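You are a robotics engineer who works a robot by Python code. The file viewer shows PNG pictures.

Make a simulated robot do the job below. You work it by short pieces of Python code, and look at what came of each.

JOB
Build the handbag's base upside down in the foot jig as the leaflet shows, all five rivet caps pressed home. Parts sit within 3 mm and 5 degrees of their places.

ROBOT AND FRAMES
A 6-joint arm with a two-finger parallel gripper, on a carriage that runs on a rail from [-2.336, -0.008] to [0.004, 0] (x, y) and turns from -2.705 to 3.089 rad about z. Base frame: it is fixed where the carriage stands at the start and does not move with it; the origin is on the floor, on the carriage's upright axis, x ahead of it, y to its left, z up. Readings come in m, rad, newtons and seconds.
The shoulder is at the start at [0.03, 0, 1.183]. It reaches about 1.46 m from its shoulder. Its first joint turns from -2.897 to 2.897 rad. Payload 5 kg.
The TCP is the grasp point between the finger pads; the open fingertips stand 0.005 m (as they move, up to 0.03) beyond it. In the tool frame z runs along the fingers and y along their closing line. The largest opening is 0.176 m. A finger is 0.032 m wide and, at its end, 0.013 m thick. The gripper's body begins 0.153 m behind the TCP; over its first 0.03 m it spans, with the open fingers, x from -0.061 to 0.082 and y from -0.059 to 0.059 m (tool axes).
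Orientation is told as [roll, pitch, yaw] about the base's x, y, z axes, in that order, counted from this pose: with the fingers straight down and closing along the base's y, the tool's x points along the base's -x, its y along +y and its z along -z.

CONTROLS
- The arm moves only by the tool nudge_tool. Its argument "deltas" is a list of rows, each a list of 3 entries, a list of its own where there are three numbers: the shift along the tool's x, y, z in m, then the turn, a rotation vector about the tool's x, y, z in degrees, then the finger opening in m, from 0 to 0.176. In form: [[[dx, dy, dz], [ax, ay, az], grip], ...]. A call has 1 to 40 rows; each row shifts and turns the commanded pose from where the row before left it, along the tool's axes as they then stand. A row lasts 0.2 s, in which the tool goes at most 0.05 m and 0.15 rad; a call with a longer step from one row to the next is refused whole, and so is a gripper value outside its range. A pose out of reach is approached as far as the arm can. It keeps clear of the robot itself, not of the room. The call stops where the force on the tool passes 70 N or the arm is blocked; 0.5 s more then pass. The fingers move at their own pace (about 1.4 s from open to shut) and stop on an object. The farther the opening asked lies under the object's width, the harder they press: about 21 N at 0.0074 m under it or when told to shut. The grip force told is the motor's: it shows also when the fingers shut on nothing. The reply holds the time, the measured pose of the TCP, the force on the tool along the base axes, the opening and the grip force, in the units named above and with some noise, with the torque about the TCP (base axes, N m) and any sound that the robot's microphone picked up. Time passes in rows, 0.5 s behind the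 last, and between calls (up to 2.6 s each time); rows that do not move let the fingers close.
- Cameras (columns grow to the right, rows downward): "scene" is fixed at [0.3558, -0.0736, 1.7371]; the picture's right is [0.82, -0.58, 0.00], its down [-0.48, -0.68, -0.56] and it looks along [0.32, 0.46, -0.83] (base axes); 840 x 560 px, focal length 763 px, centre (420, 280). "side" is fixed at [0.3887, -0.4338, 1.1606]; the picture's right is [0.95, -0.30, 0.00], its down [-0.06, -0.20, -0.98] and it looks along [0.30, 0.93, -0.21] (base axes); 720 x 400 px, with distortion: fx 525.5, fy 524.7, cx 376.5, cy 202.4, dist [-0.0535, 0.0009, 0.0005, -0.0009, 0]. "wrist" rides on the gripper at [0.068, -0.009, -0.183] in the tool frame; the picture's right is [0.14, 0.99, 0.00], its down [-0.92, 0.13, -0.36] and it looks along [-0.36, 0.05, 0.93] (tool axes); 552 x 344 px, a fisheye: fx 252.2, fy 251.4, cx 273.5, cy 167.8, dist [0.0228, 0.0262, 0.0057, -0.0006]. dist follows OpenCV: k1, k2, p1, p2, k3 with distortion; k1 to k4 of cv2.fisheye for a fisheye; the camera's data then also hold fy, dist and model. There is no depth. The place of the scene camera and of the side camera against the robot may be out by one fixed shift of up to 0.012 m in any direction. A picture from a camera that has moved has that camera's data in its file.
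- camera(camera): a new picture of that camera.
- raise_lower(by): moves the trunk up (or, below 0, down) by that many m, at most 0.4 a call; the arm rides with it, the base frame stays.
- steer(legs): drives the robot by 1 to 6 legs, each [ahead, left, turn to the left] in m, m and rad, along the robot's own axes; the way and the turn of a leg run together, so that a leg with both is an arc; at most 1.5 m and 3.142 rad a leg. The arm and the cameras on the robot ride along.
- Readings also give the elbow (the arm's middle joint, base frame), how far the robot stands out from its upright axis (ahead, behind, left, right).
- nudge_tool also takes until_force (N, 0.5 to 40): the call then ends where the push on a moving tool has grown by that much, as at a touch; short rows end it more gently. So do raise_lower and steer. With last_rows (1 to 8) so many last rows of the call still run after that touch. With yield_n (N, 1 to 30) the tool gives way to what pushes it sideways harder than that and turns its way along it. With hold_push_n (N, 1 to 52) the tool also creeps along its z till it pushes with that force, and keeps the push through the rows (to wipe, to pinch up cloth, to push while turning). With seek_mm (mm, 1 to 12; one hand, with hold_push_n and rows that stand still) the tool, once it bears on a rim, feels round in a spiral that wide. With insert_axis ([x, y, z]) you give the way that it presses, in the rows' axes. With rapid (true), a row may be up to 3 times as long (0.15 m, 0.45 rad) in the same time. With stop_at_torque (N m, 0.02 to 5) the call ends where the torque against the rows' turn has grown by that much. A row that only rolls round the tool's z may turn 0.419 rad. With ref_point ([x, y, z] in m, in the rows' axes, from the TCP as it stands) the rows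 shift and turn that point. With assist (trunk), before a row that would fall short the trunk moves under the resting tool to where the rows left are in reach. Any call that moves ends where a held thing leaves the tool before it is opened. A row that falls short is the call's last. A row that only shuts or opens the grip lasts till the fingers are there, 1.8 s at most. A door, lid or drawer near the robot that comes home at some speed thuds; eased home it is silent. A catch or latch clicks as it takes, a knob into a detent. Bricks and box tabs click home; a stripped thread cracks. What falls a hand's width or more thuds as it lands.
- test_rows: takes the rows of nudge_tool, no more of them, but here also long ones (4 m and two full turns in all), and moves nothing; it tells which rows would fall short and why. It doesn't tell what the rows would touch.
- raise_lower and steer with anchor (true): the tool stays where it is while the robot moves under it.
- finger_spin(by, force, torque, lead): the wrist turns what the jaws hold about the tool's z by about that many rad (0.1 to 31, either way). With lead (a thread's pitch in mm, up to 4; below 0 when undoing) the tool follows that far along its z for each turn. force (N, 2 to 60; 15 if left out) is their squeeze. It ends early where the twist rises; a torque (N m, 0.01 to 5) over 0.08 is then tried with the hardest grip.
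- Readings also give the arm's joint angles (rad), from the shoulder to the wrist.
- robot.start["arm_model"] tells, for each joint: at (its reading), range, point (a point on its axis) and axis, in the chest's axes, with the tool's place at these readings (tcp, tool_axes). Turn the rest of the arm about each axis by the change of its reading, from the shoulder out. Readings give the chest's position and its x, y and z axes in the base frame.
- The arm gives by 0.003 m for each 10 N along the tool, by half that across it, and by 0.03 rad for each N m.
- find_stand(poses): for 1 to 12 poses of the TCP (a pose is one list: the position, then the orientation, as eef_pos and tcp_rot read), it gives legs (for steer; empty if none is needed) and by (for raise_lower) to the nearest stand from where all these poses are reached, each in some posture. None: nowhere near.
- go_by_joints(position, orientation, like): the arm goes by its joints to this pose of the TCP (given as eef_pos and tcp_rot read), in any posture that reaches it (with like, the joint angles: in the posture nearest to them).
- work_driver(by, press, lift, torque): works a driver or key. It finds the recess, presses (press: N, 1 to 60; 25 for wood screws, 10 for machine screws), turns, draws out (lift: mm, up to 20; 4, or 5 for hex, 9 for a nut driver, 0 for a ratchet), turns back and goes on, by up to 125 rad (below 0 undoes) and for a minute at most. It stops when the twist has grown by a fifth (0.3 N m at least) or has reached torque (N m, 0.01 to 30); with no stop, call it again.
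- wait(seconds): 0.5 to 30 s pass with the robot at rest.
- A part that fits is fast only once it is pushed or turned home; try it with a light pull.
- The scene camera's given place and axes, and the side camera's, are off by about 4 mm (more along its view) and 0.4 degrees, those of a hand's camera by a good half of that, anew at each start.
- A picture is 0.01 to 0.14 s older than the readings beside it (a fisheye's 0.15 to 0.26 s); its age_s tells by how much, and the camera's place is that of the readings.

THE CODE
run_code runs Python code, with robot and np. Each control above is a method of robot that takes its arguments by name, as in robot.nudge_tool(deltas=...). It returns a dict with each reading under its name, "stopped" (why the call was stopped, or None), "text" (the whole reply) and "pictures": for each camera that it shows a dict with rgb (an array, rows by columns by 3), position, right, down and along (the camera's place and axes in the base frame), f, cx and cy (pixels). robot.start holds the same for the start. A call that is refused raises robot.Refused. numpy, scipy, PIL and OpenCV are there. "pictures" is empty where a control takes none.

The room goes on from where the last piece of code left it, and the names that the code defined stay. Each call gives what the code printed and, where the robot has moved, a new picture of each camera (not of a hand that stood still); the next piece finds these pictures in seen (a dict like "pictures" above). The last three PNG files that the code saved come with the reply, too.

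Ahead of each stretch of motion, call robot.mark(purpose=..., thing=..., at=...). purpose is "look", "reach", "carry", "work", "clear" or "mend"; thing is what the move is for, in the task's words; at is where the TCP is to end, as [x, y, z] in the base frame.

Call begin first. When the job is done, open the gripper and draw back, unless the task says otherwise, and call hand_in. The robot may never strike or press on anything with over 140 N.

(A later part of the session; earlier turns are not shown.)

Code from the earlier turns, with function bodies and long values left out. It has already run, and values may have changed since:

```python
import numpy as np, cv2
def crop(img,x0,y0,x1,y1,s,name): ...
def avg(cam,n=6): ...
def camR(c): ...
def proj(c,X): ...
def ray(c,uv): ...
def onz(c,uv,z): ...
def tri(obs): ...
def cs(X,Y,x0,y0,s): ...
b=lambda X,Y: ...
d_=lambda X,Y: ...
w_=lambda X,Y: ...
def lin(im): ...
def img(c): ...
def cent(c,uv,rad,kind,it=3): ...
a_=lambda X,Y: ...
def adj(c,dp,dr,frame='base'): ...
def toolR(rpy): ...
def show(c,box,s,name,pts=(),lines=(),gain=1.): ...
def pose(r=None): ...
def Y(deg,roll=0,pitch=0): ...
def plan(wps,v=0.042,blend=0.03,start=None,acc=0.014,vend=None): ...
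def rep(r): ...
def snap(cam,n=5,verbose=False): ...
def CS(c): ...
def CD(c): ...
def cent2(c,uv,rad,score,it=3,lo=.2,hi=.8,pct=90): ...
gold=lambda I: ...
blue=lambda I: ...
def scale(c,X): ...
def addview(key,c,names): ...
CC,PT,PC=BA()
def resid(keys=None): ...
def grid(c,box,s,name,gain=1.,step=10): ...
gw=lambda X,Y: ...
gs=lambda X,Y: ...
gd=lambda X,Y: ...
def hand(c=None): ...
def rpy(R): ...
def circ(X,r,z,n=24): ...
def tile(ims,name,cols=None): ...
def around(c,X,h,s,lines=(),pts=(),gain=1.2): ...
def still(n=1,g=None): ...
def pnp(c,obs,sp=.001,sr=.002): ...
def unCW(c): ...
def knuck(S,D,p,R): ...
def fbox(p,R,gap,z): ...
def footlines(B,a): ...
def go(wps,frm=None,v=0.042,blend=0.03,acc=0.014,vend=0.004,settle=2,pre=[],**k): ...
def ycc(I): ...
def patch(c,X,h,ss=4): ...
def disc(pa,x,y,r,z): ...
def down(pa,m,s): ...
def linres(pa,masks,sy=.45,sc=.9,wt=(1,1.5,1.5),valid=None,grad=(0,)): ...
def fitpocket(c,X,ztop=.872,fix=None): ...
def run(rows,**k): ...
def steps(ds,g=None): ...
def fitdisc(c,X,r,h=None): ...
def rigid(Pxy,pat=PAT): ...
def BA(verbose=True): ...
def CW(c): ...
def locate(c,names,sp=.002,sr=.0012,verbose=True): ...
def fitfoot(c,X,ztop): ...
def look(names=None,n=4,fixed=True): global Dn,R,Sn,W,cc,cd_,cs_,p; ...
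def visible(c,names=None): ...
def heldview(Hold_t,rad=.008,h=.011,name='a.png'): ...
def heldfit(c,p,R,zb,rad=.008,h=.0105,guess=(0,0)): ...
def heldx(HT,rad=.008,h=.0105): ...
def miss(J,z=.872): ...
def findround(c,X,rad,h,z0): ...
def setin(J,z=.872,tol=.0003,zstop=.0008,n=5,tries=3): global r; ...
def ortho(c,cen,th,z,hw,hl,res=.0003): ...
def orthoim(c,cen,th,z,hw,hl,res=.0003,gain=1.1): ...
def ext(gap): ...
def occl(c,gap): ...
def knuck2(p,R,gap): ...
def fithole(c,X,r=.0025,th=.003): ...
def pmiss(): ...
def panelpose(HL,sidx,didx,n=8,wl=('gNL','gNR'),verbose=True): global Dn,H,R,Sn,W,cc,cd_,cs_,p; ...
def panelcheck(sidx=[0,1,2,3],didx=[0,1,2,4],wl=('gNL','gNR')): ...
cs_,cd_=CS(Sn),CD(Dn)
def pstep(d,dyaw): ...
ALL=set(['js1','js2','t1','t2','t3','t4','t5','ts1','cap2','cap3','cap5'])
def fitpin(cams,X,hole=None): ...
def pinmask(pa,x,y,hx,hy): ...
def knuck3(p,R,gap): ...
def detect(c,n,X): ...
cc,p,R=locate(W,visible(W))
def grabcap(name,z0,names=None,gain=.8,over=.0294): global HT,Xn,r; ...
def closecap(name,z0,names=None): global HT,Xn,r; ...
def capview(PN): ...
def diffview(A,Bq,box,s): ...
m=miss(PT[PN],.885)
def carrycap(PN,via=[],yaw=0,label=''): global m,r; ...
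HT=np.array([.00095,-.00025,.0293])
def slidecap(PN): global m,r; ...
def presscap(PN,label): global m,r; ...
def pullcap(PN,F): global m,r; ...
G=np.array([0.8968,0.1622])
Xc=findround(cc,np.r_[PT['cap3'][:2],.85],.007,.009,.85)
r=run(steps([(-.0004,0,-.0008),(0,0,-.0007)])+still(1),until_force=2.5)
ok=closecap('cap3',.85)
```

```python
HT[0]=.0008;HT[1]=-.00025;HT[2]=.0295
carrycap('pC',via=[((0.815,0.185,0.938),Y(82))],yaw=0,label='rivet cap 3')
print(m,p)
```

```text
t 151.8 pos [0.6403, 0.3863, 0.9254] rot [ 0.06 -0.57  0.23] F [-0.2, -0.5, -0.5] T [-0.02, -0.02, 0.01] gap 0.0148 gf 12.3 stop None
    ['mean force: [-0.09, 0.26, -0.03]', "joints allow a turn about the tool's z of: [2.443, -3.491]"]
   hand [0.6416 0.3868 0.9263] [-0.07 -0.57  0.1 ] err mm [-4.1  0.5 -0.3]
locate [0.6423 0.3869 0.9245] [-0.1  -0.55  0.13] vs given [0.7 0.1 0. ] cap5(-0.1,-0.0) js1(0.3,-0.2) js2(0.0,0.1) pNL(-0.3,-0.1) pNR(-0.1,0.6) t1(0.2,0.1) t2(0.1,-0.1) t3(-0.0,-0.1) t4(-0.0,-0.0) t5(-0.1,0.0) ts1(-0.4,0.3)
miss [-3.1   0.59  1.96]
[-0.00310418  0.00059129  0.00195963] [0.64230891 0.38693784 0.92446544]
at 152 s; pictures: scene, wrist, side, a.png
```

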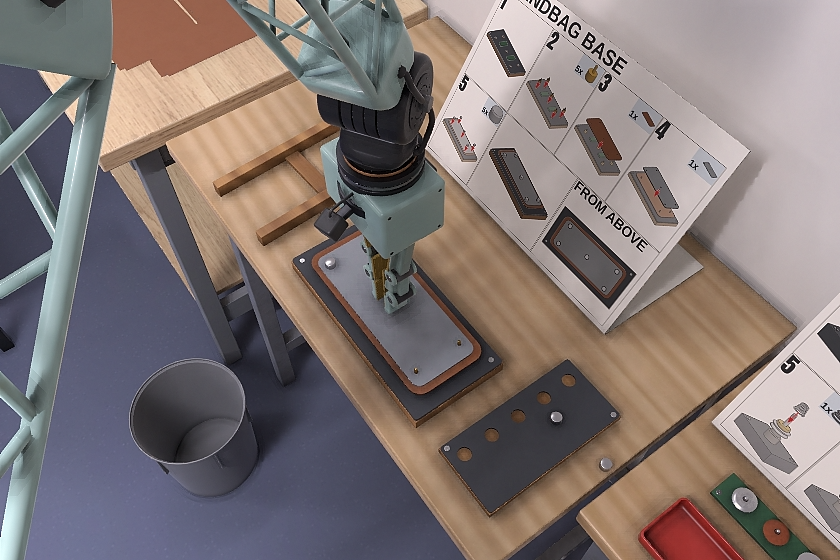

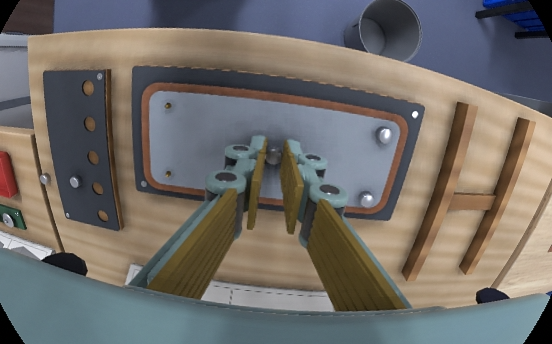

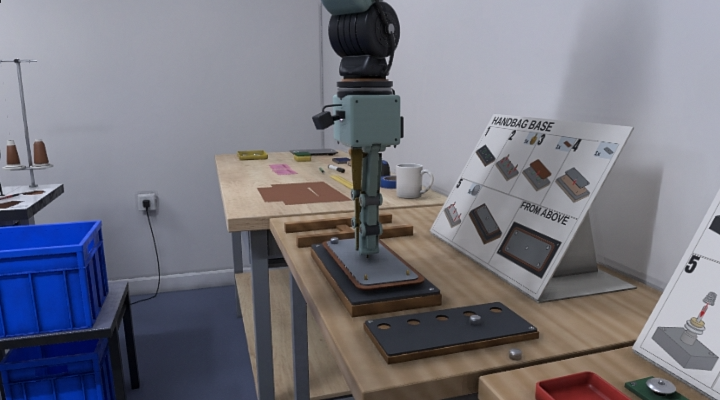

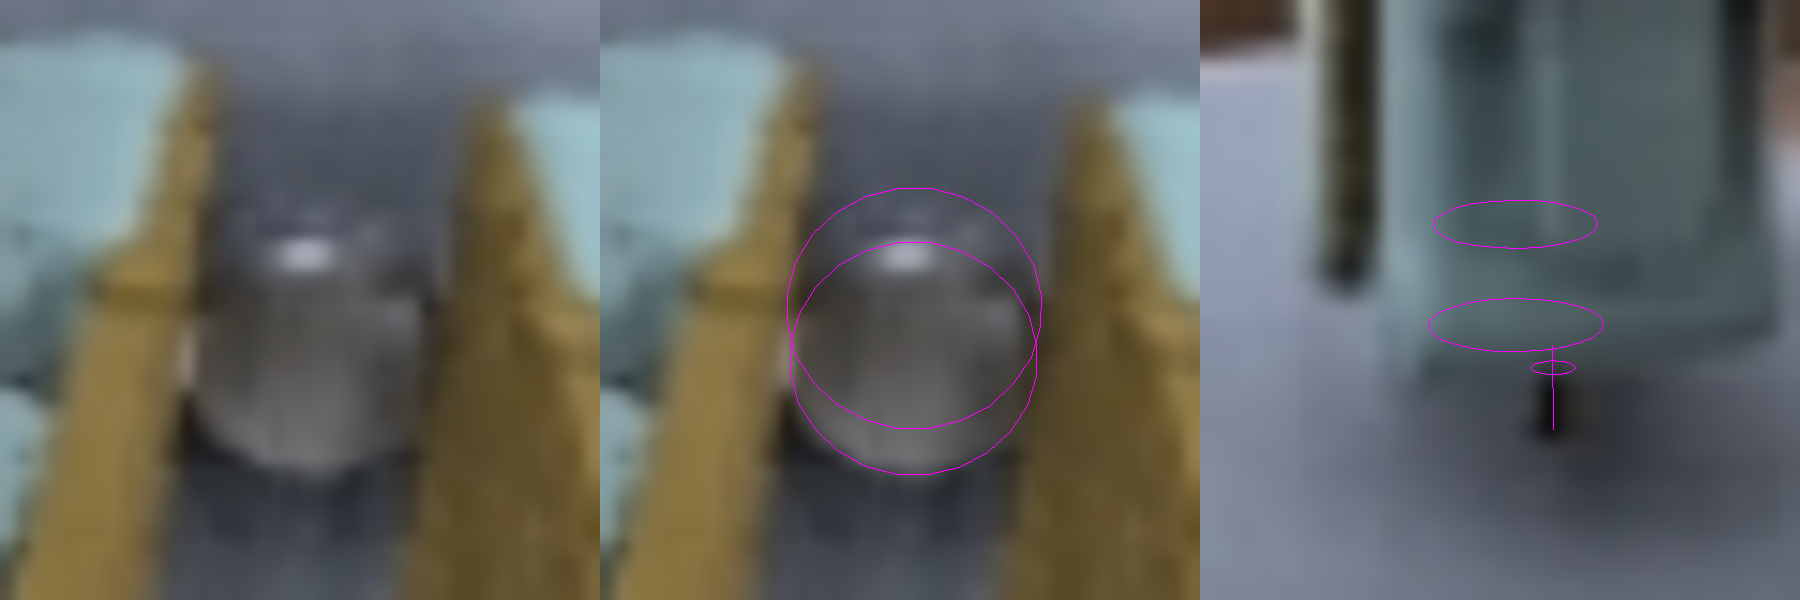

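```python
ok=slidecap('pC');print(ok,m,p)
```

```text
miss [-3.1   0.59  1.96]
t 152.5 pos [0.6443, 0.3863, 0.9238] rot [ 0.06 -0.46  0.23] F [0.2, -0.8, -0.2] T [0.06, 0.01, -0.01] gap 0.0148 gf 11.8 stop None
    ['mean force: [0.13, -0.07, 0.2]', "joints allow a turn about the tool's z of: [2.443, -3.491]"]
locate [0.6448 0.3864 0.9235] [-0.01 -0.56  0.15] vs given [-0.4  2.2 -0.2] cap5(0.0,-0.1) js1(0.2,-0.3) js2(0.1,0.2) pNL(-0.5,-0.3) pNR(-0.1,0.3) t1(0.2,0.1) t2(0.1,-0.1) t3(-0.0,-0.0) t4(-0.0,0.0) t5(-0.2,0.0) ts1(-0.2,0.3)
miss [-0.61  0.06  1.01]
t 155.1 pos [0.6444, 0.3867, 0.9162] rot [ 0.23 -0.23  0.17] F [-2.0, 0.5, -1.4] T [0.02, 0.05, -0.01] gap 0.0148 gf 12.4 stop stopped in row 11: the force on the tool changed by as much as was asked; the commanded pose now lies on the row's line, as far along as the tool got
    ["joints allow a turn about the tool's z of: [2.443, -3.491]", 'heard: snap', "stopped in row 11: the force on the tool changed by as much as was asked; the commanded pose now lies on the row's line, as far along as the tool got"]
locate [0.6462 0.3859 0.9159] [-0.02 -0.37  0.16] vs given [ 0.   0.9 -0.8] cap5(-0.1,0.0) js1(0.3,-0.1) js2(0.1,-0.1) pNL(-0.5,-0.0) pNR(-0.2,0.8) t1(0.0,0.1) t2(0.0,-0.1) t3(-0.0,-0.0) t4(0.1,-0.0) t5(-0.0,-0.0) ts1(-0.4,0.3)
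miss [ 0.71 -0.4  -6.61]
True [ 0.0007072  -0.00039781 -0.00660647] [0.64620954 0.38590476 0.91589805]
at 155 s; pictures: scene, wrist, side, a.png
```

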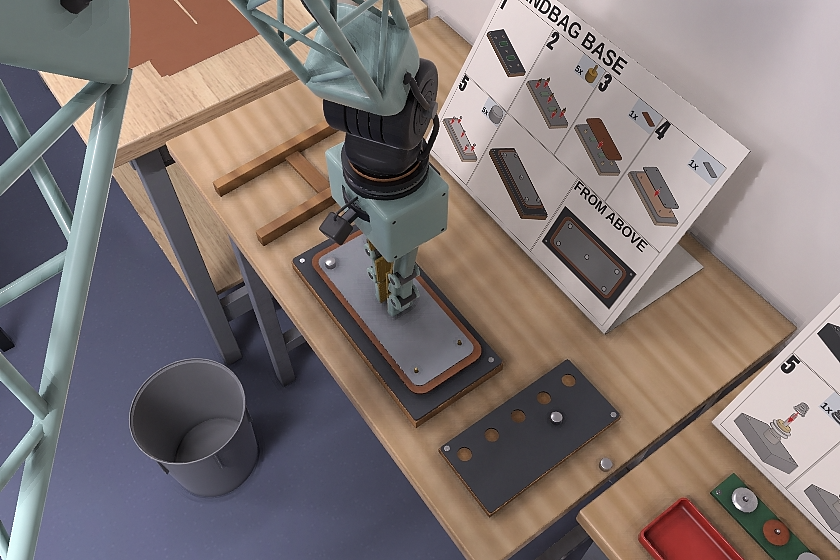

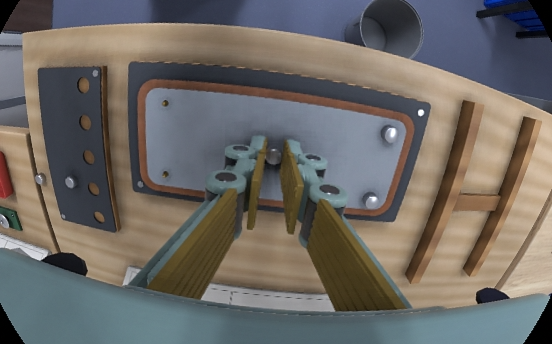

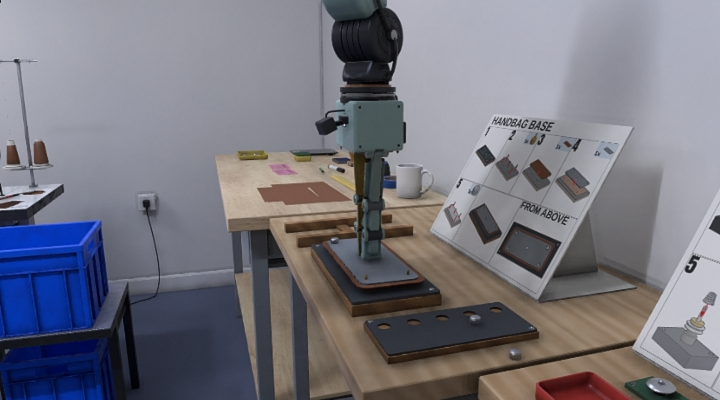

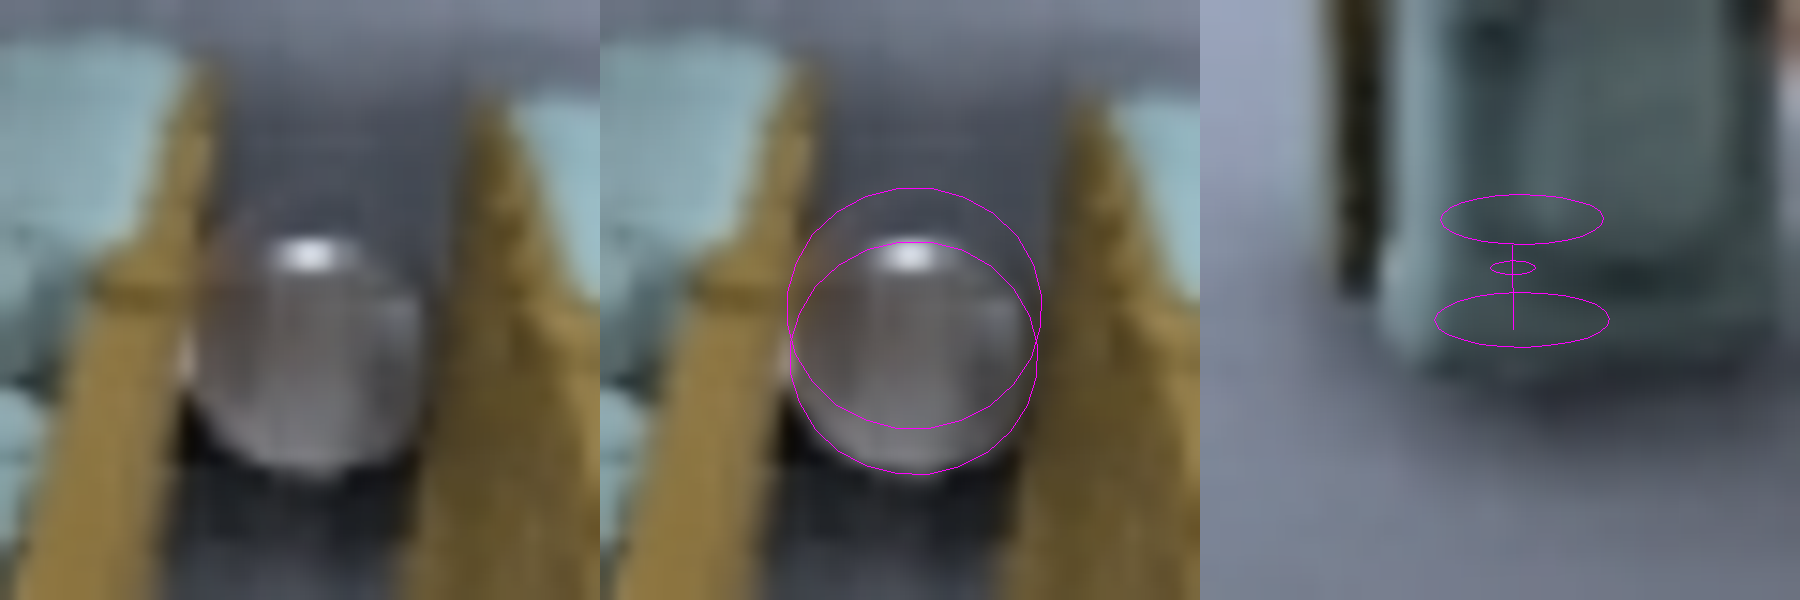

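```python
s=presscap('pC','rivet cap 3');print(s,m,p,r['wrist_force'])
```

```text
t 157.1 pos [0.6439, 0.3872, 0.9141] rot [ 0.11 -0.34  0.23] F [0.0, 0.6, 20.1] T [-0.02, 0.09, 0.02] gap 0.0148 gf 20.7 stop None
    ["joints allow a turn about the tool's z of: [2.443, -3.491]"]
locate [0.6455 0.3864 0.9142] [ 0.05 -0.57  0.19] vs given [ 0.9  0.6 -0.6] cap5(0.2,-0.1) js1(0.4,-0.3) js2(-0.2,0.2) pNL(-0.4,-0.1) pNR(-0.4,0.9) t1(0.2,0.1) t2(0.0,-0.2) t3(-0.0,-0.1) t4(-0.0,-0.0) t5(-0.0,0.0) ts1(-0.4,0.3)
miss [ 0.06  0.16 -0.91]
False [ 5.73523423e-05  1.60743138e-04 -9.05128153e-04] [0.64546024 0.38643094 0.91420154] [0.0, 0.6, 20.1]
at 157 s; pictures: scene, wrist, side, a.png
```

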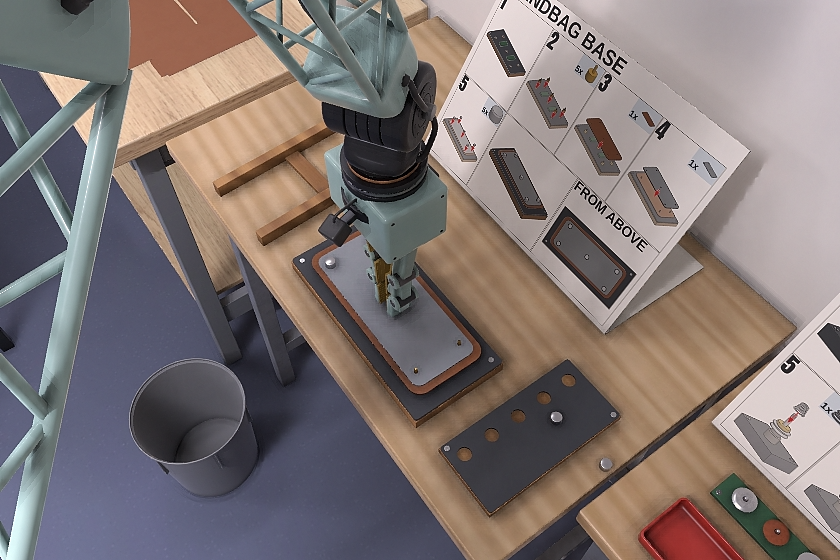

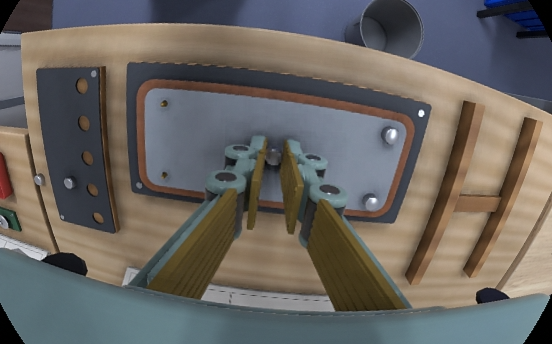

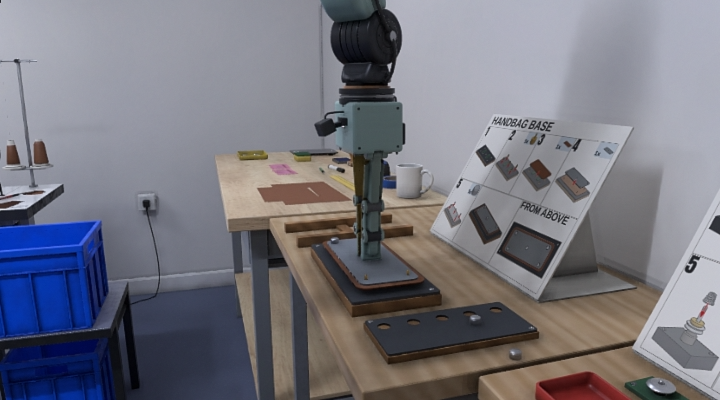

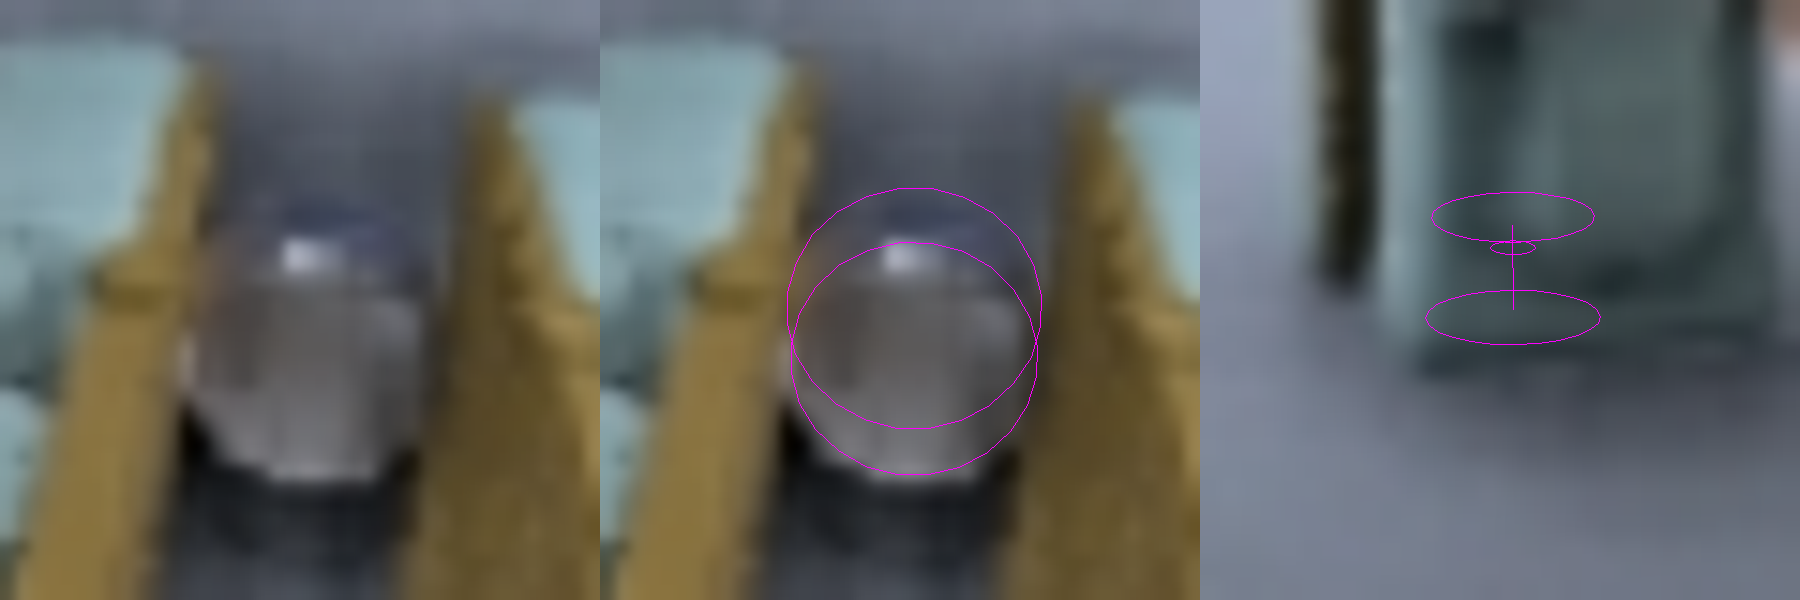

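```python
lift=pullcap('pC',20.1);print(lift,p)
```

```text
t 158.4 pos [0.6443, 0.3868, 0.9145] rot [ 0.23 -0.23  0.17] F [-2.4, 2.3, -1.6] T [0.06, 0.12, 0.0] gap 0.0148 gf 20.4 stop None
    ['mean force: [-2.3, 2.16, -2.35]', "joints allow a turn about the tool's z of: [2.443, -3.491]"]
locate [0.646  0.3859 0.9144] [ 0.13 -0.27  0.14] vs given [-0.7  0.9  0.2] cap5(-0.1,-0.2) js1(0.2,0.0) js2(-0.1,0.1) pNL(-0.5,-0.0) pNR(-0.1,0.4) t1(0.2,0.1) t2(0.1,-0.1) t3(0.0,-0.0) t4(-0.1,-0.0) t5(-0.0,0.1) ts1(-0.4,0.4)
lift mm 0.19
t 159.3 pos [0.6452, 0.3868, 0.9171] rot [ 0.23 -0.11  0.17] F [-2.4, 2.1, -2.5] T [0.07, 0.12, -0.01] gap 0.0148 gf 20.2 stop None
    ['mean force: [-2.57, 2.2, -2.67]', "joints allow a turn about the tool's z of: [2.443, -3.491]"]
locate [0.646  0.3861 0.9164] [ 0.04 -0.22  0.19] vs given [ 0.2  1.1 -0.5] cap5(-0.2,0.0) js1(0.3,-0.3) js2(0.6,-0.6) pNL(-0.7,-0.0) pNR(-0.7,1.2) t1(0.1,0.1) t2(0.0,-0.0) t3(0.0,-0.1) t4(0.0,-0.0) t5(-0.0,0.0) ts1(-0.4,0.3)
lift mm 2.15
0.0021507557039129876 [0.64603279 0.38606754 0.9163523 ]
at 159 s; pictures: scene, wrist, side, a.png
```

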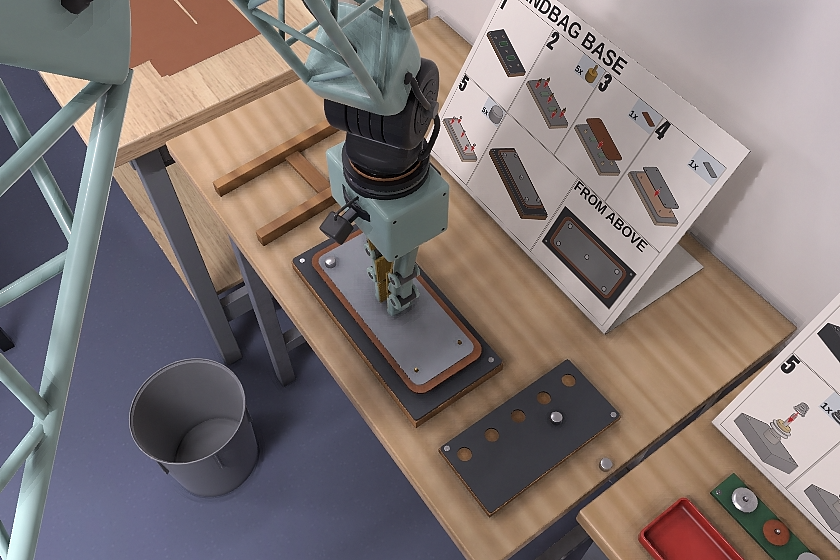

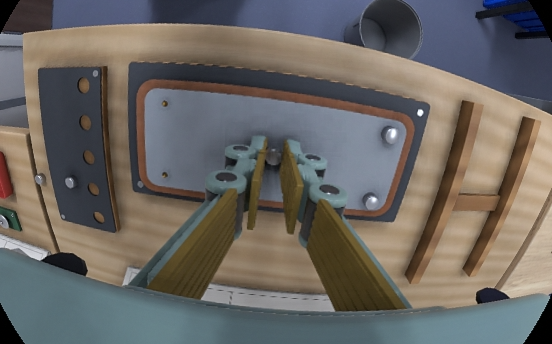

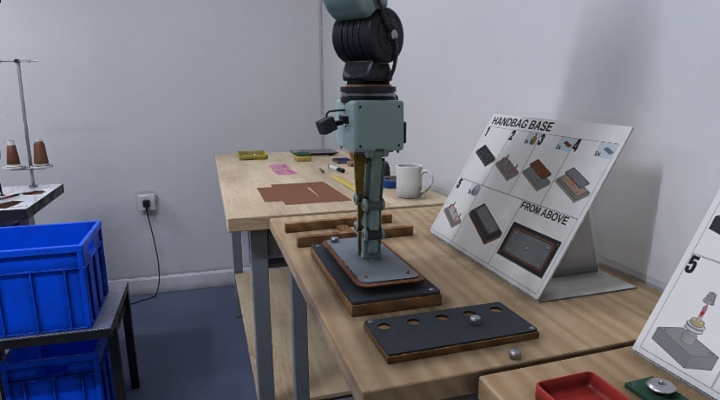

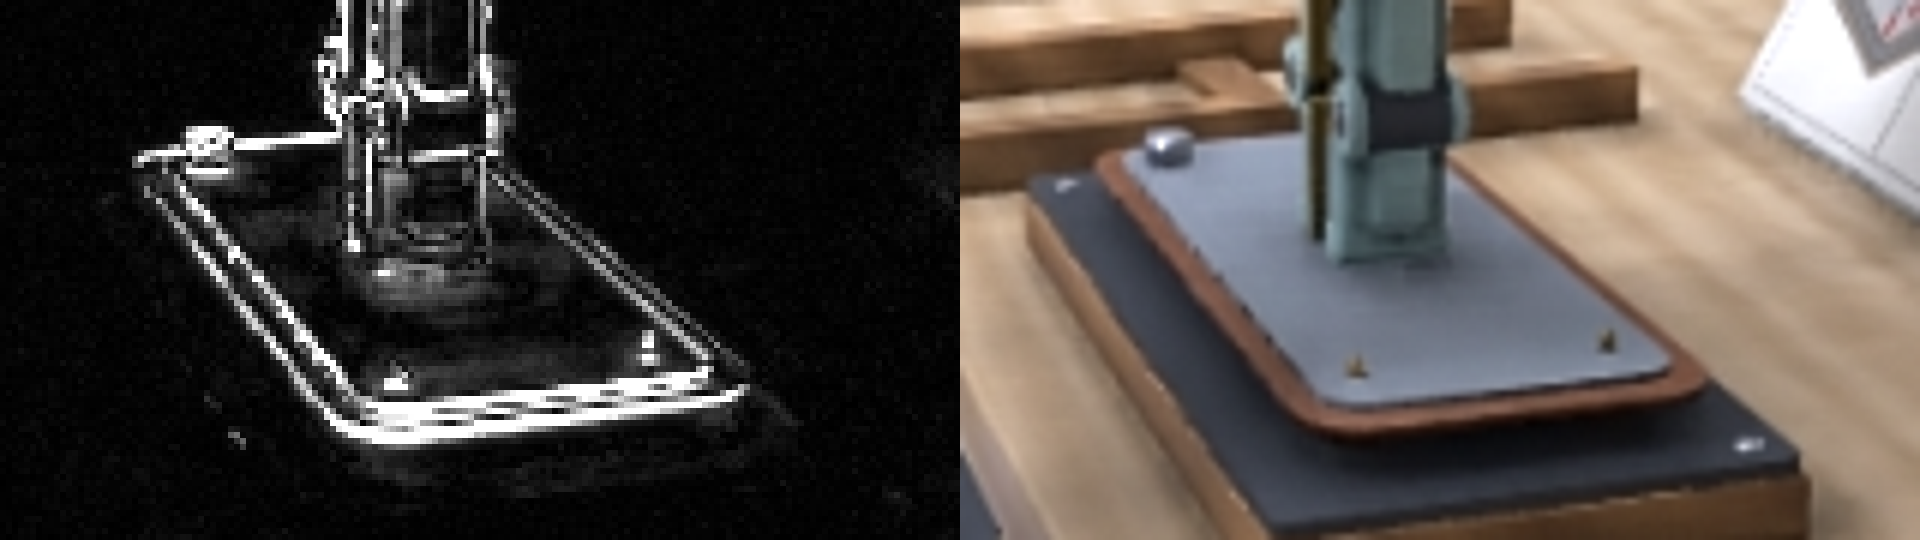

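```python
robot.mark(purpose='clear',thing='rivet cap 3',at=[0.6455,0.3864,0.9145])
r=run(steps([(-.0004,0.0003,-.001),(0,0,-.001),(0,0,-.0005)])+still(1),until_force=4.5)
r=run(steps([(0,0,.0009)],0.028)+still(1,0.028))
look(fixed=False)
G=PT['cap4'][:2];z0=.862
robot.mark(purpose='reach',thing='rivet cap 4',at=[0.7209,0.1402,0.8916])
r=go([((p[0],p[1],0.942),None),((G[0],G[1],0.942),Y(0)),((G[0],G[1],z0+0.045),None)],frm=p,blend=0.018,settle=3)
look()
Xc=findround(cc,np.r_[PT['cap4'][:2],z0],.007,.009,z0);print(Xc,p)
tile([around(cc,Xc,25,12,[],gain=1.3),around(cc,Xc,25,12,[circ(Xc,.0075,z0),circ(Xc,.007,z0+.009)],gain=1.3),around(cd_,Xc+[0,0,.01],35,8,[],gain=1.4)],'a.png')
```

```text
t 160.3 pos [0.6443, 0.386, 0.9148] rot [ 0.11 -0.29  0.17] F [-0.5, -0.8, -1.7] T [0.0, 0.03, -0.01] gap 0.0148 gf 20.8 stop None
    ["joints allow a turn about the tool's z of: [2.443, -3.491]"]
t 161.3 pos [0.644, 0.388, 0.9145] rot [ 0.11 -0.29  0.17] F [-0.3, 0.1, -0.3] T [0.0, 0.0, 0.02] gap 0.0277 gf 0.0 stop None
    ["joints allow a turn about the tool's z of: [2.443, -3.491]"]
locate [0.6457 0.386  0.9152] [ 0.03 -0.43  0.19] vs given [-0.2  0.7  0.5] cap5(-0.0,-0.1) js1(0.2,-0.3) js2(0.0,0.1) pNL(-0.5,-0.1) pNR(-0.1,0.5) t1(0.1,0.0) t2(0.0,-0.1) t3(0.0,0.0) t4(-0.0,-0.0) t5(-0.0,0.0) ts1(-0.6,0.4)
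t 164.2 pos [0.7219, 0.1408, 0.9083] rot [ 0.11 -0.29  0.17] F [-0.5, -0.5, 0.1] T [-0.01, 0.0, 0.0] gap 0.0277 gf 0.1 stop None
    ['mean force: [0.42, -0.31, 0.02]', "joints allow a turn about the tool's z of: [2.793, -3.142]"]
   hand [0.7241 0.1394 0.9114] [ 0.04 -0.42  0.08] err mm [ 3.2 -0.8  4.4]
locate [0.7242 0.1405 0.9076] [ 0.03 -0.42  0.11] vs given [ 0.1  1.1 -2. ] js2(0.3,-0.1) pNL(0.1,0.0) pNR(0.1,0.5) t2(0.1,-0.0) t3(-0.2,-0.1) ts1(-0.1,0.3)
[0.7203967  0.14046656 0.862     ] [0.72421767 0.14049814 0.90760088]
at 164 s; pictures: scene, wrist, side, a.png
```

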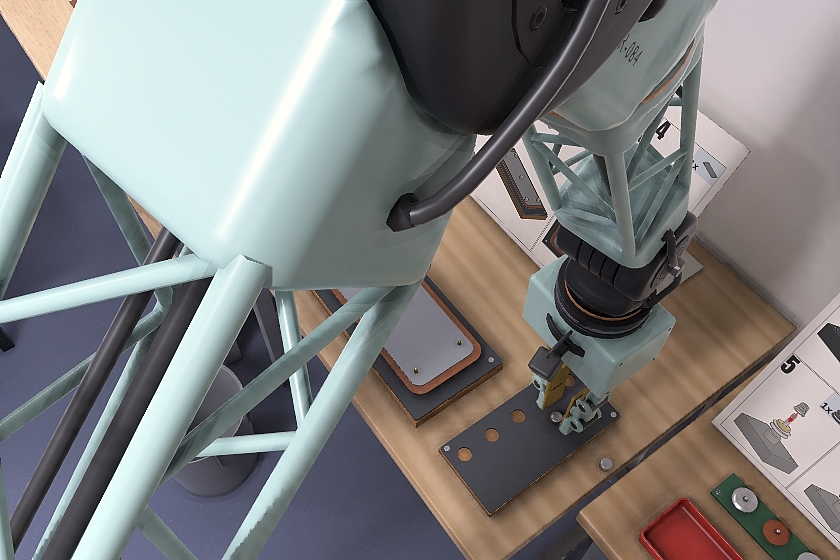

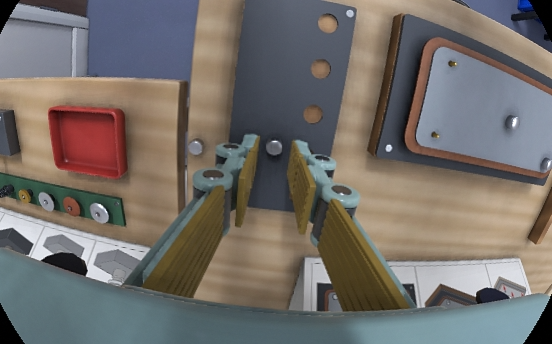

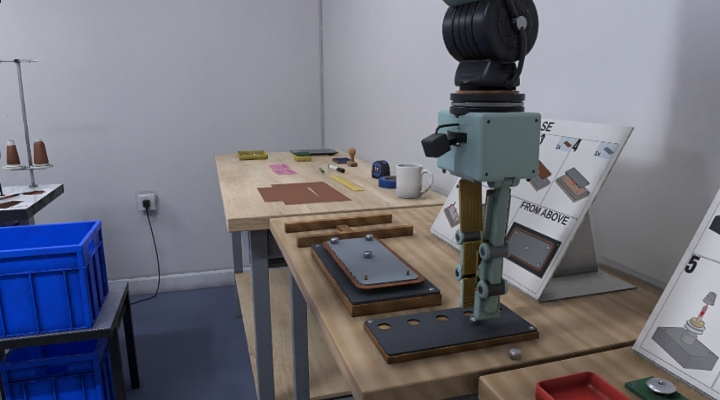

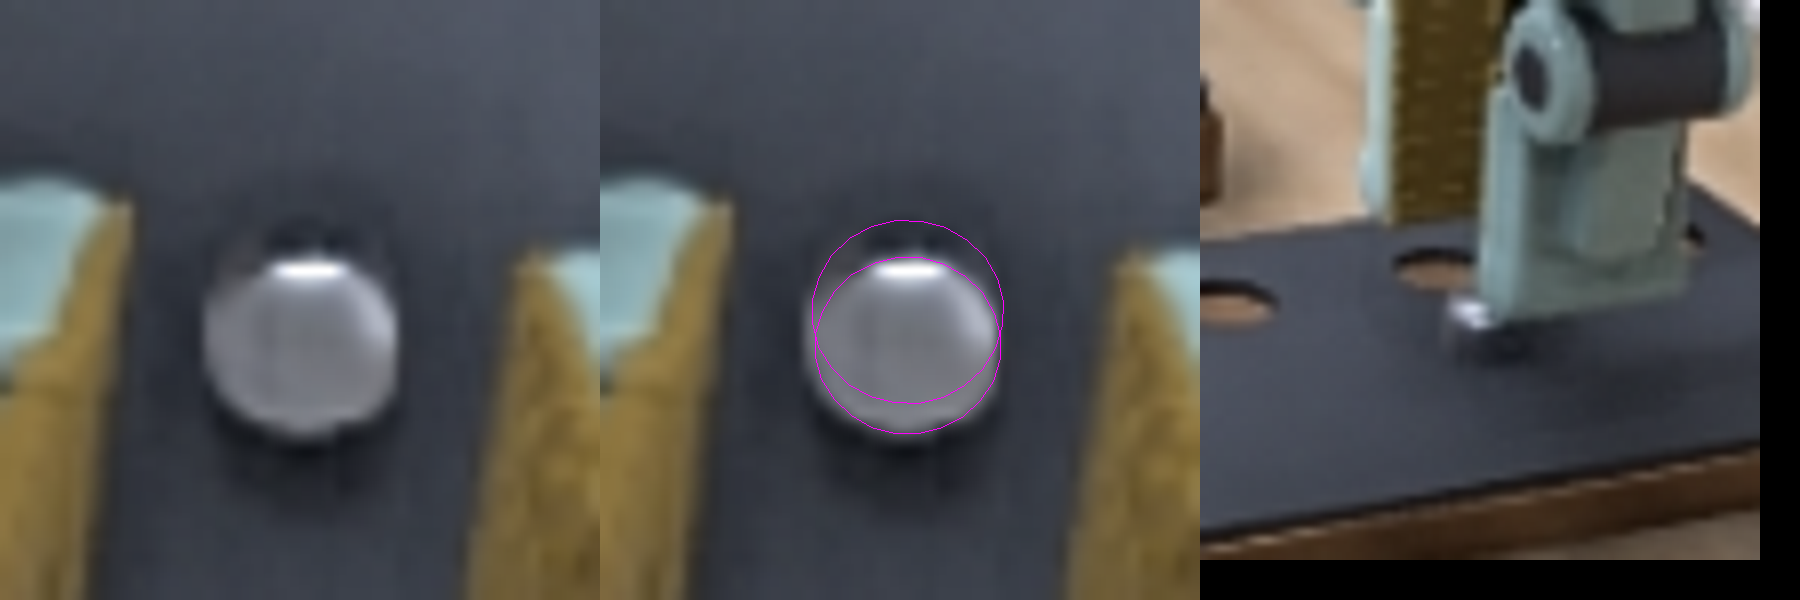

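```python
ok=grabcap('cap4',.862,gain=.8,over=.0293);print(ok,HT,p)
```

```text
cap at [0.7204 0.1405 0.862 ]
t 165.6 pos [0.7171, 0.1416, 0.8922] rot [ 0.11 -0.29  0.17] F [0.5, -0.7, 2.4] T [0.0, 0.0, 0.02] gap 0.0277 gf 0.0 stop None
    ['mean force: [0.2, 0.11, 1.78]', "joints allow a turn about the tool's z of: [2.793, -3.142]"]
   hand [0.7181 0.1403 0.8924] [ 0.11 -0.23  0.04] err mm [-3.  -0.2  1.1]
locate [0.7196 0.1409 0.8912] [ 0.08 -0.24  0.13] vs given [1.5 0.6 0.6] cap5(-0.2,-0.8) js2(0.3,-0.2) pNL(0.1,-0.1) pNR(0.2,0.7) t2(0.0,0.2) t3(-0.0,-0.1) ts1(-0.2,0.1)
cap rel tool mm [-0.8  -0.52 29.16]
t 166.6 pos [0.7158, 0.141, 0.8911] rot [ 0.17 -0.17  0.17] F [0.9, 0.7, 0.3] T [0.0, -0.02, 0.02] gap 0.0147 gf 11.5 stop None
    ['mean force: [0.12, -0.12, 1.38]', "joints allow a turn about the tool's z of: [2.793, -3.142]"]
locate [0.7194 0.1409 0.8903] [ 0.03 -0.37  0.14] vs given [1.2 0.4 0.3] cap5(-0.4,-0.3) js2(0.4,-0.2) pNL(-0.1,-0.2) pNR(0.0,0.4) t2(0.1,0.1) t3(-0.0,-0.1) ts1(-0.1,0.4)
True [-0.00080352 -0.0001      0.02834059] [0.71942225 0.14092172 0.89034059]
at 167 s; pictures: scene, wrist, side, a.png
```

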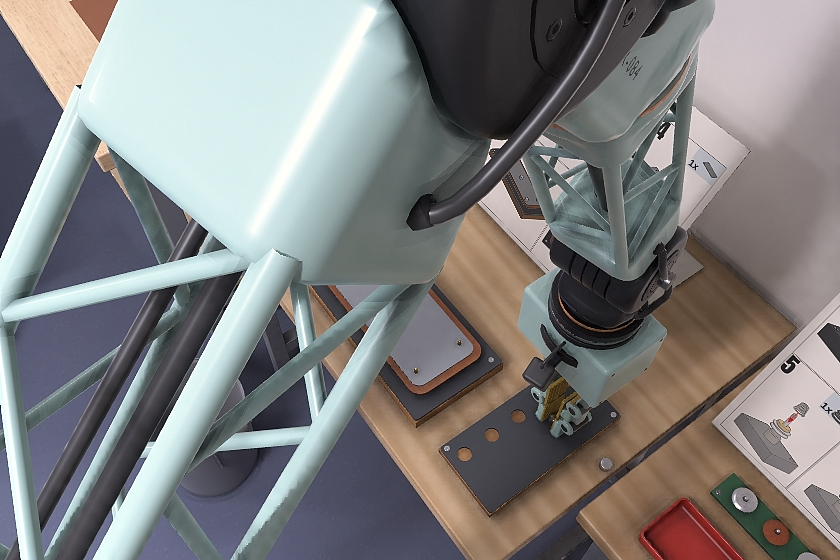

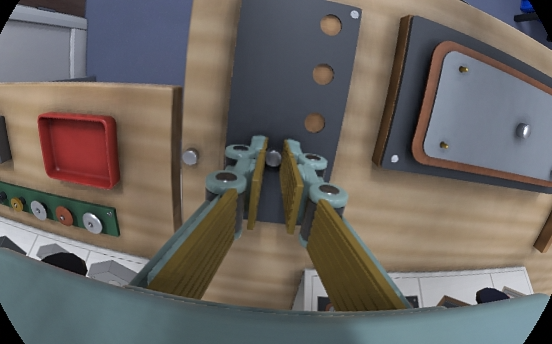

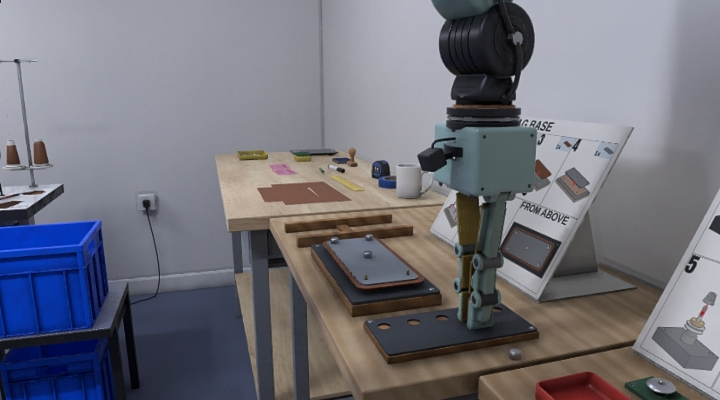

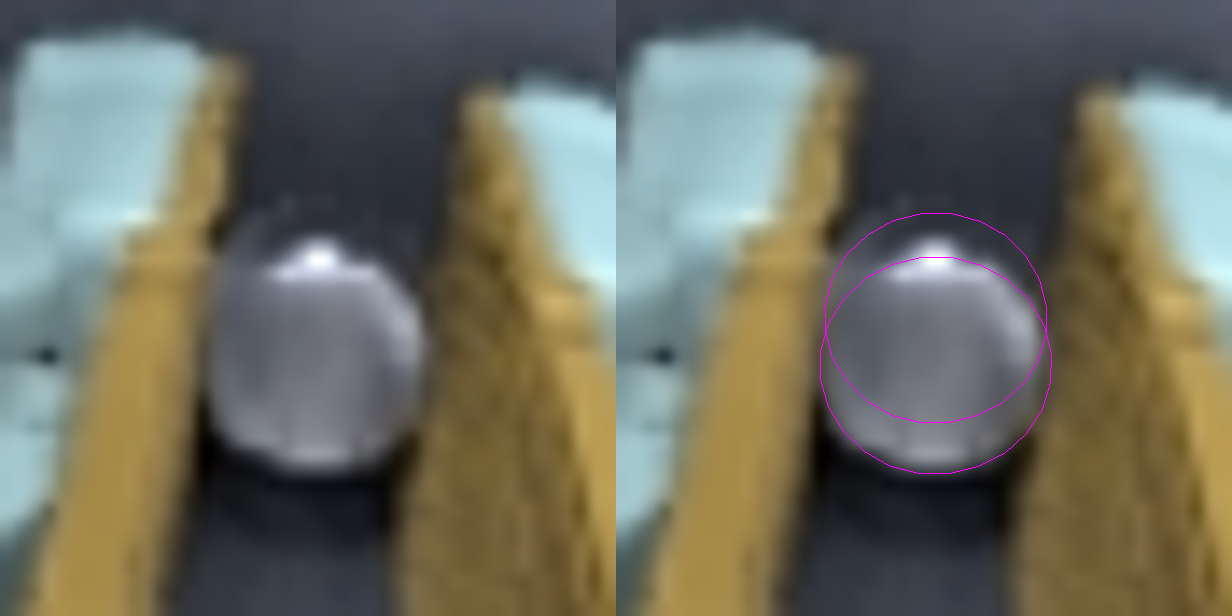

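```python
HT[0]=-.0007;HT[1]=-.00025;HT[2]=.0284
carrycap('pNL',via=[],yaw=0,label='rivet cap 4')
print(m,p)
```

```text
t 169.1 pos [0.6083, 0.2864, 0.9238] rot [ 0.17 -0.17  0.17] F [0.7, -0.6, 0.3] T [-0.01, -0.01, -0.03] gap 0.0147 gf 12.2 stop None
    ['mean force: [0.14, 0.26, 0.25]', "joints allow a turn about the tool's z of: [2.443, -3.491]"]
   hand [0.6091 0.2852 0.9252] [-0.03 -0.23  0.23] err mm [-1.9 -0.7 -0.3]
locate [0.6089 0.2857 0.9243] [-0.06 -0.24  0.18] vs given [-0.2  0.5  0.9] cap5(0.1,-0.2) js1(0.3,-0.4) t1(0.0,0.1) t2(0.0,-0.0) t3(-0.1,-0.0) ts1(-0.4,0.3)
miss [-1.97 -0.31  2.87]
[-0.00196541 -0.0003138   0.00287439] [0.6088649  0.28569702 0.92427088]
at 169 s; pictures: scene, wrist, side, a.png
```

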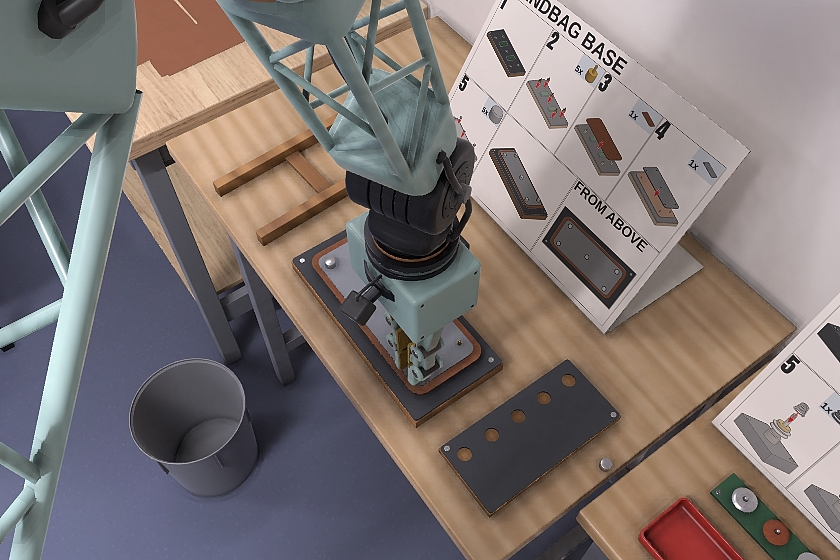

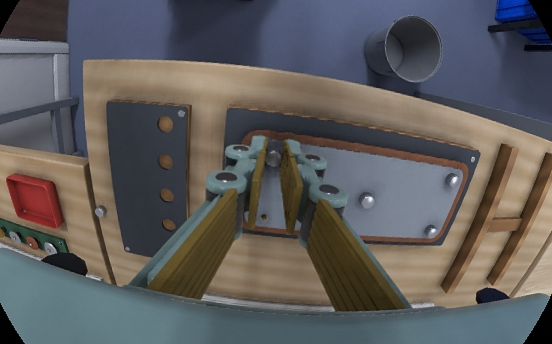

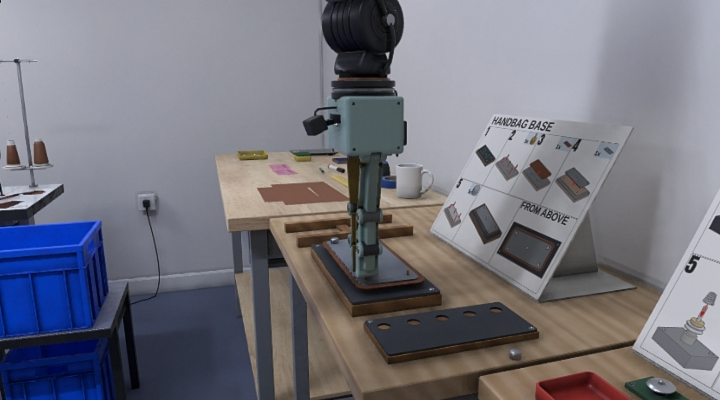

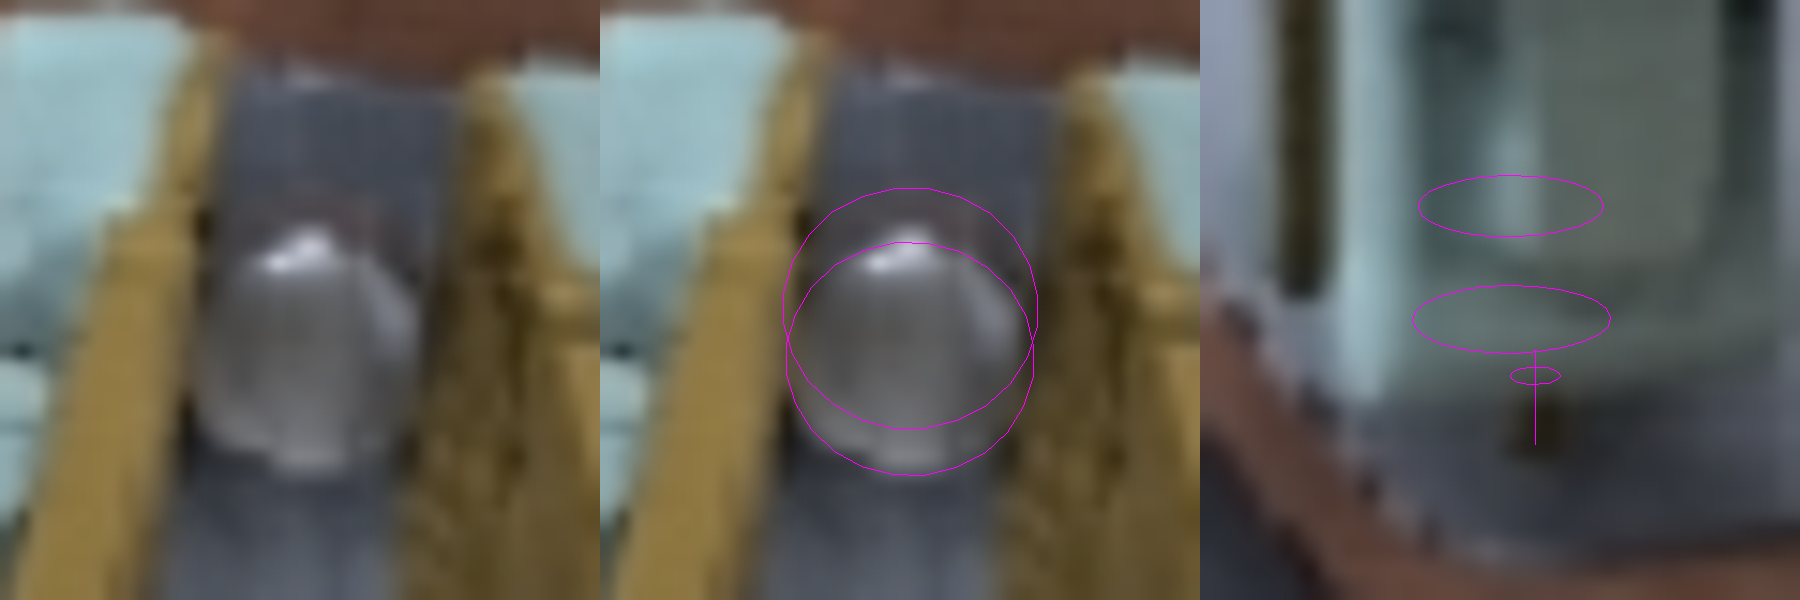

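```python
ok=slidecap('pNL');print(ok,m,p)
```

```text
miss [-1.97 -0.31  2.87]
t 169.8 pos [0.61, 0.2858, 0.9237] rot [ 0.29 -0.17  0.17] F [0.2, 0.8, -0.1] T [0.04, -0.01, -0.02] gap 0.0147 gf 12.4 stop None
    ['mean force: [-0.07, -0.13, -0.4]', "joints allow a turn about the tool's z of: [2.443, -3.491]"]
locate [0.6118 0.2861 0.9217] [-0.06 -0.32  0.19] vs given [ 0.3  0.7 -1. ] cap5(-0.2,-0.2) js1(0.2,-0.2) t1(0.2,0.1) t2(-0.1,-0.1) t3(-0.0,0.0) ts1(-0.2,0.2)
miss [1.01 0.09 0.31]
t 172.4 pos [0.6092, 0.2874, 0.9151] rot [ 0.29 -0.06  0.17] F [-2.6, 0.7, -0.5] T [0.03, 0.1, 0.0] gap 0.0147 gf 12.5 stop stopped in row 10: the force on the tool changed by as much as was asked; the commanded pose now lies on the row's line, as far along as the tool got
    ["joints allow a turn about the tool's z of: [2.443, -3.491]", 'heard: snap', "stopped in row 10: the force on the tool changed by as much as was asked; the commanded pose now lies on the row's line, as far along as the tool got"]
locate [0.6114 0.2856 0.9149] [ 0.01 -0.15  0.17] vs given [1.  0.5 2.3] cap5(0.1,-0.1) js1(0.4,-0.2) t1(0.1,0.1) t2(0.0,-0.0) t3(-0.1,-0.1) ts1(-0.4,0.3)
miss [ 0.52 -0.35 -6.51]
True [ 0.00051568 -0.00034904 -0.00651486] [0.61139194 0.28562744 0.91488323]
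at 172 s; pictures: scene, wrist, side, a.png
```

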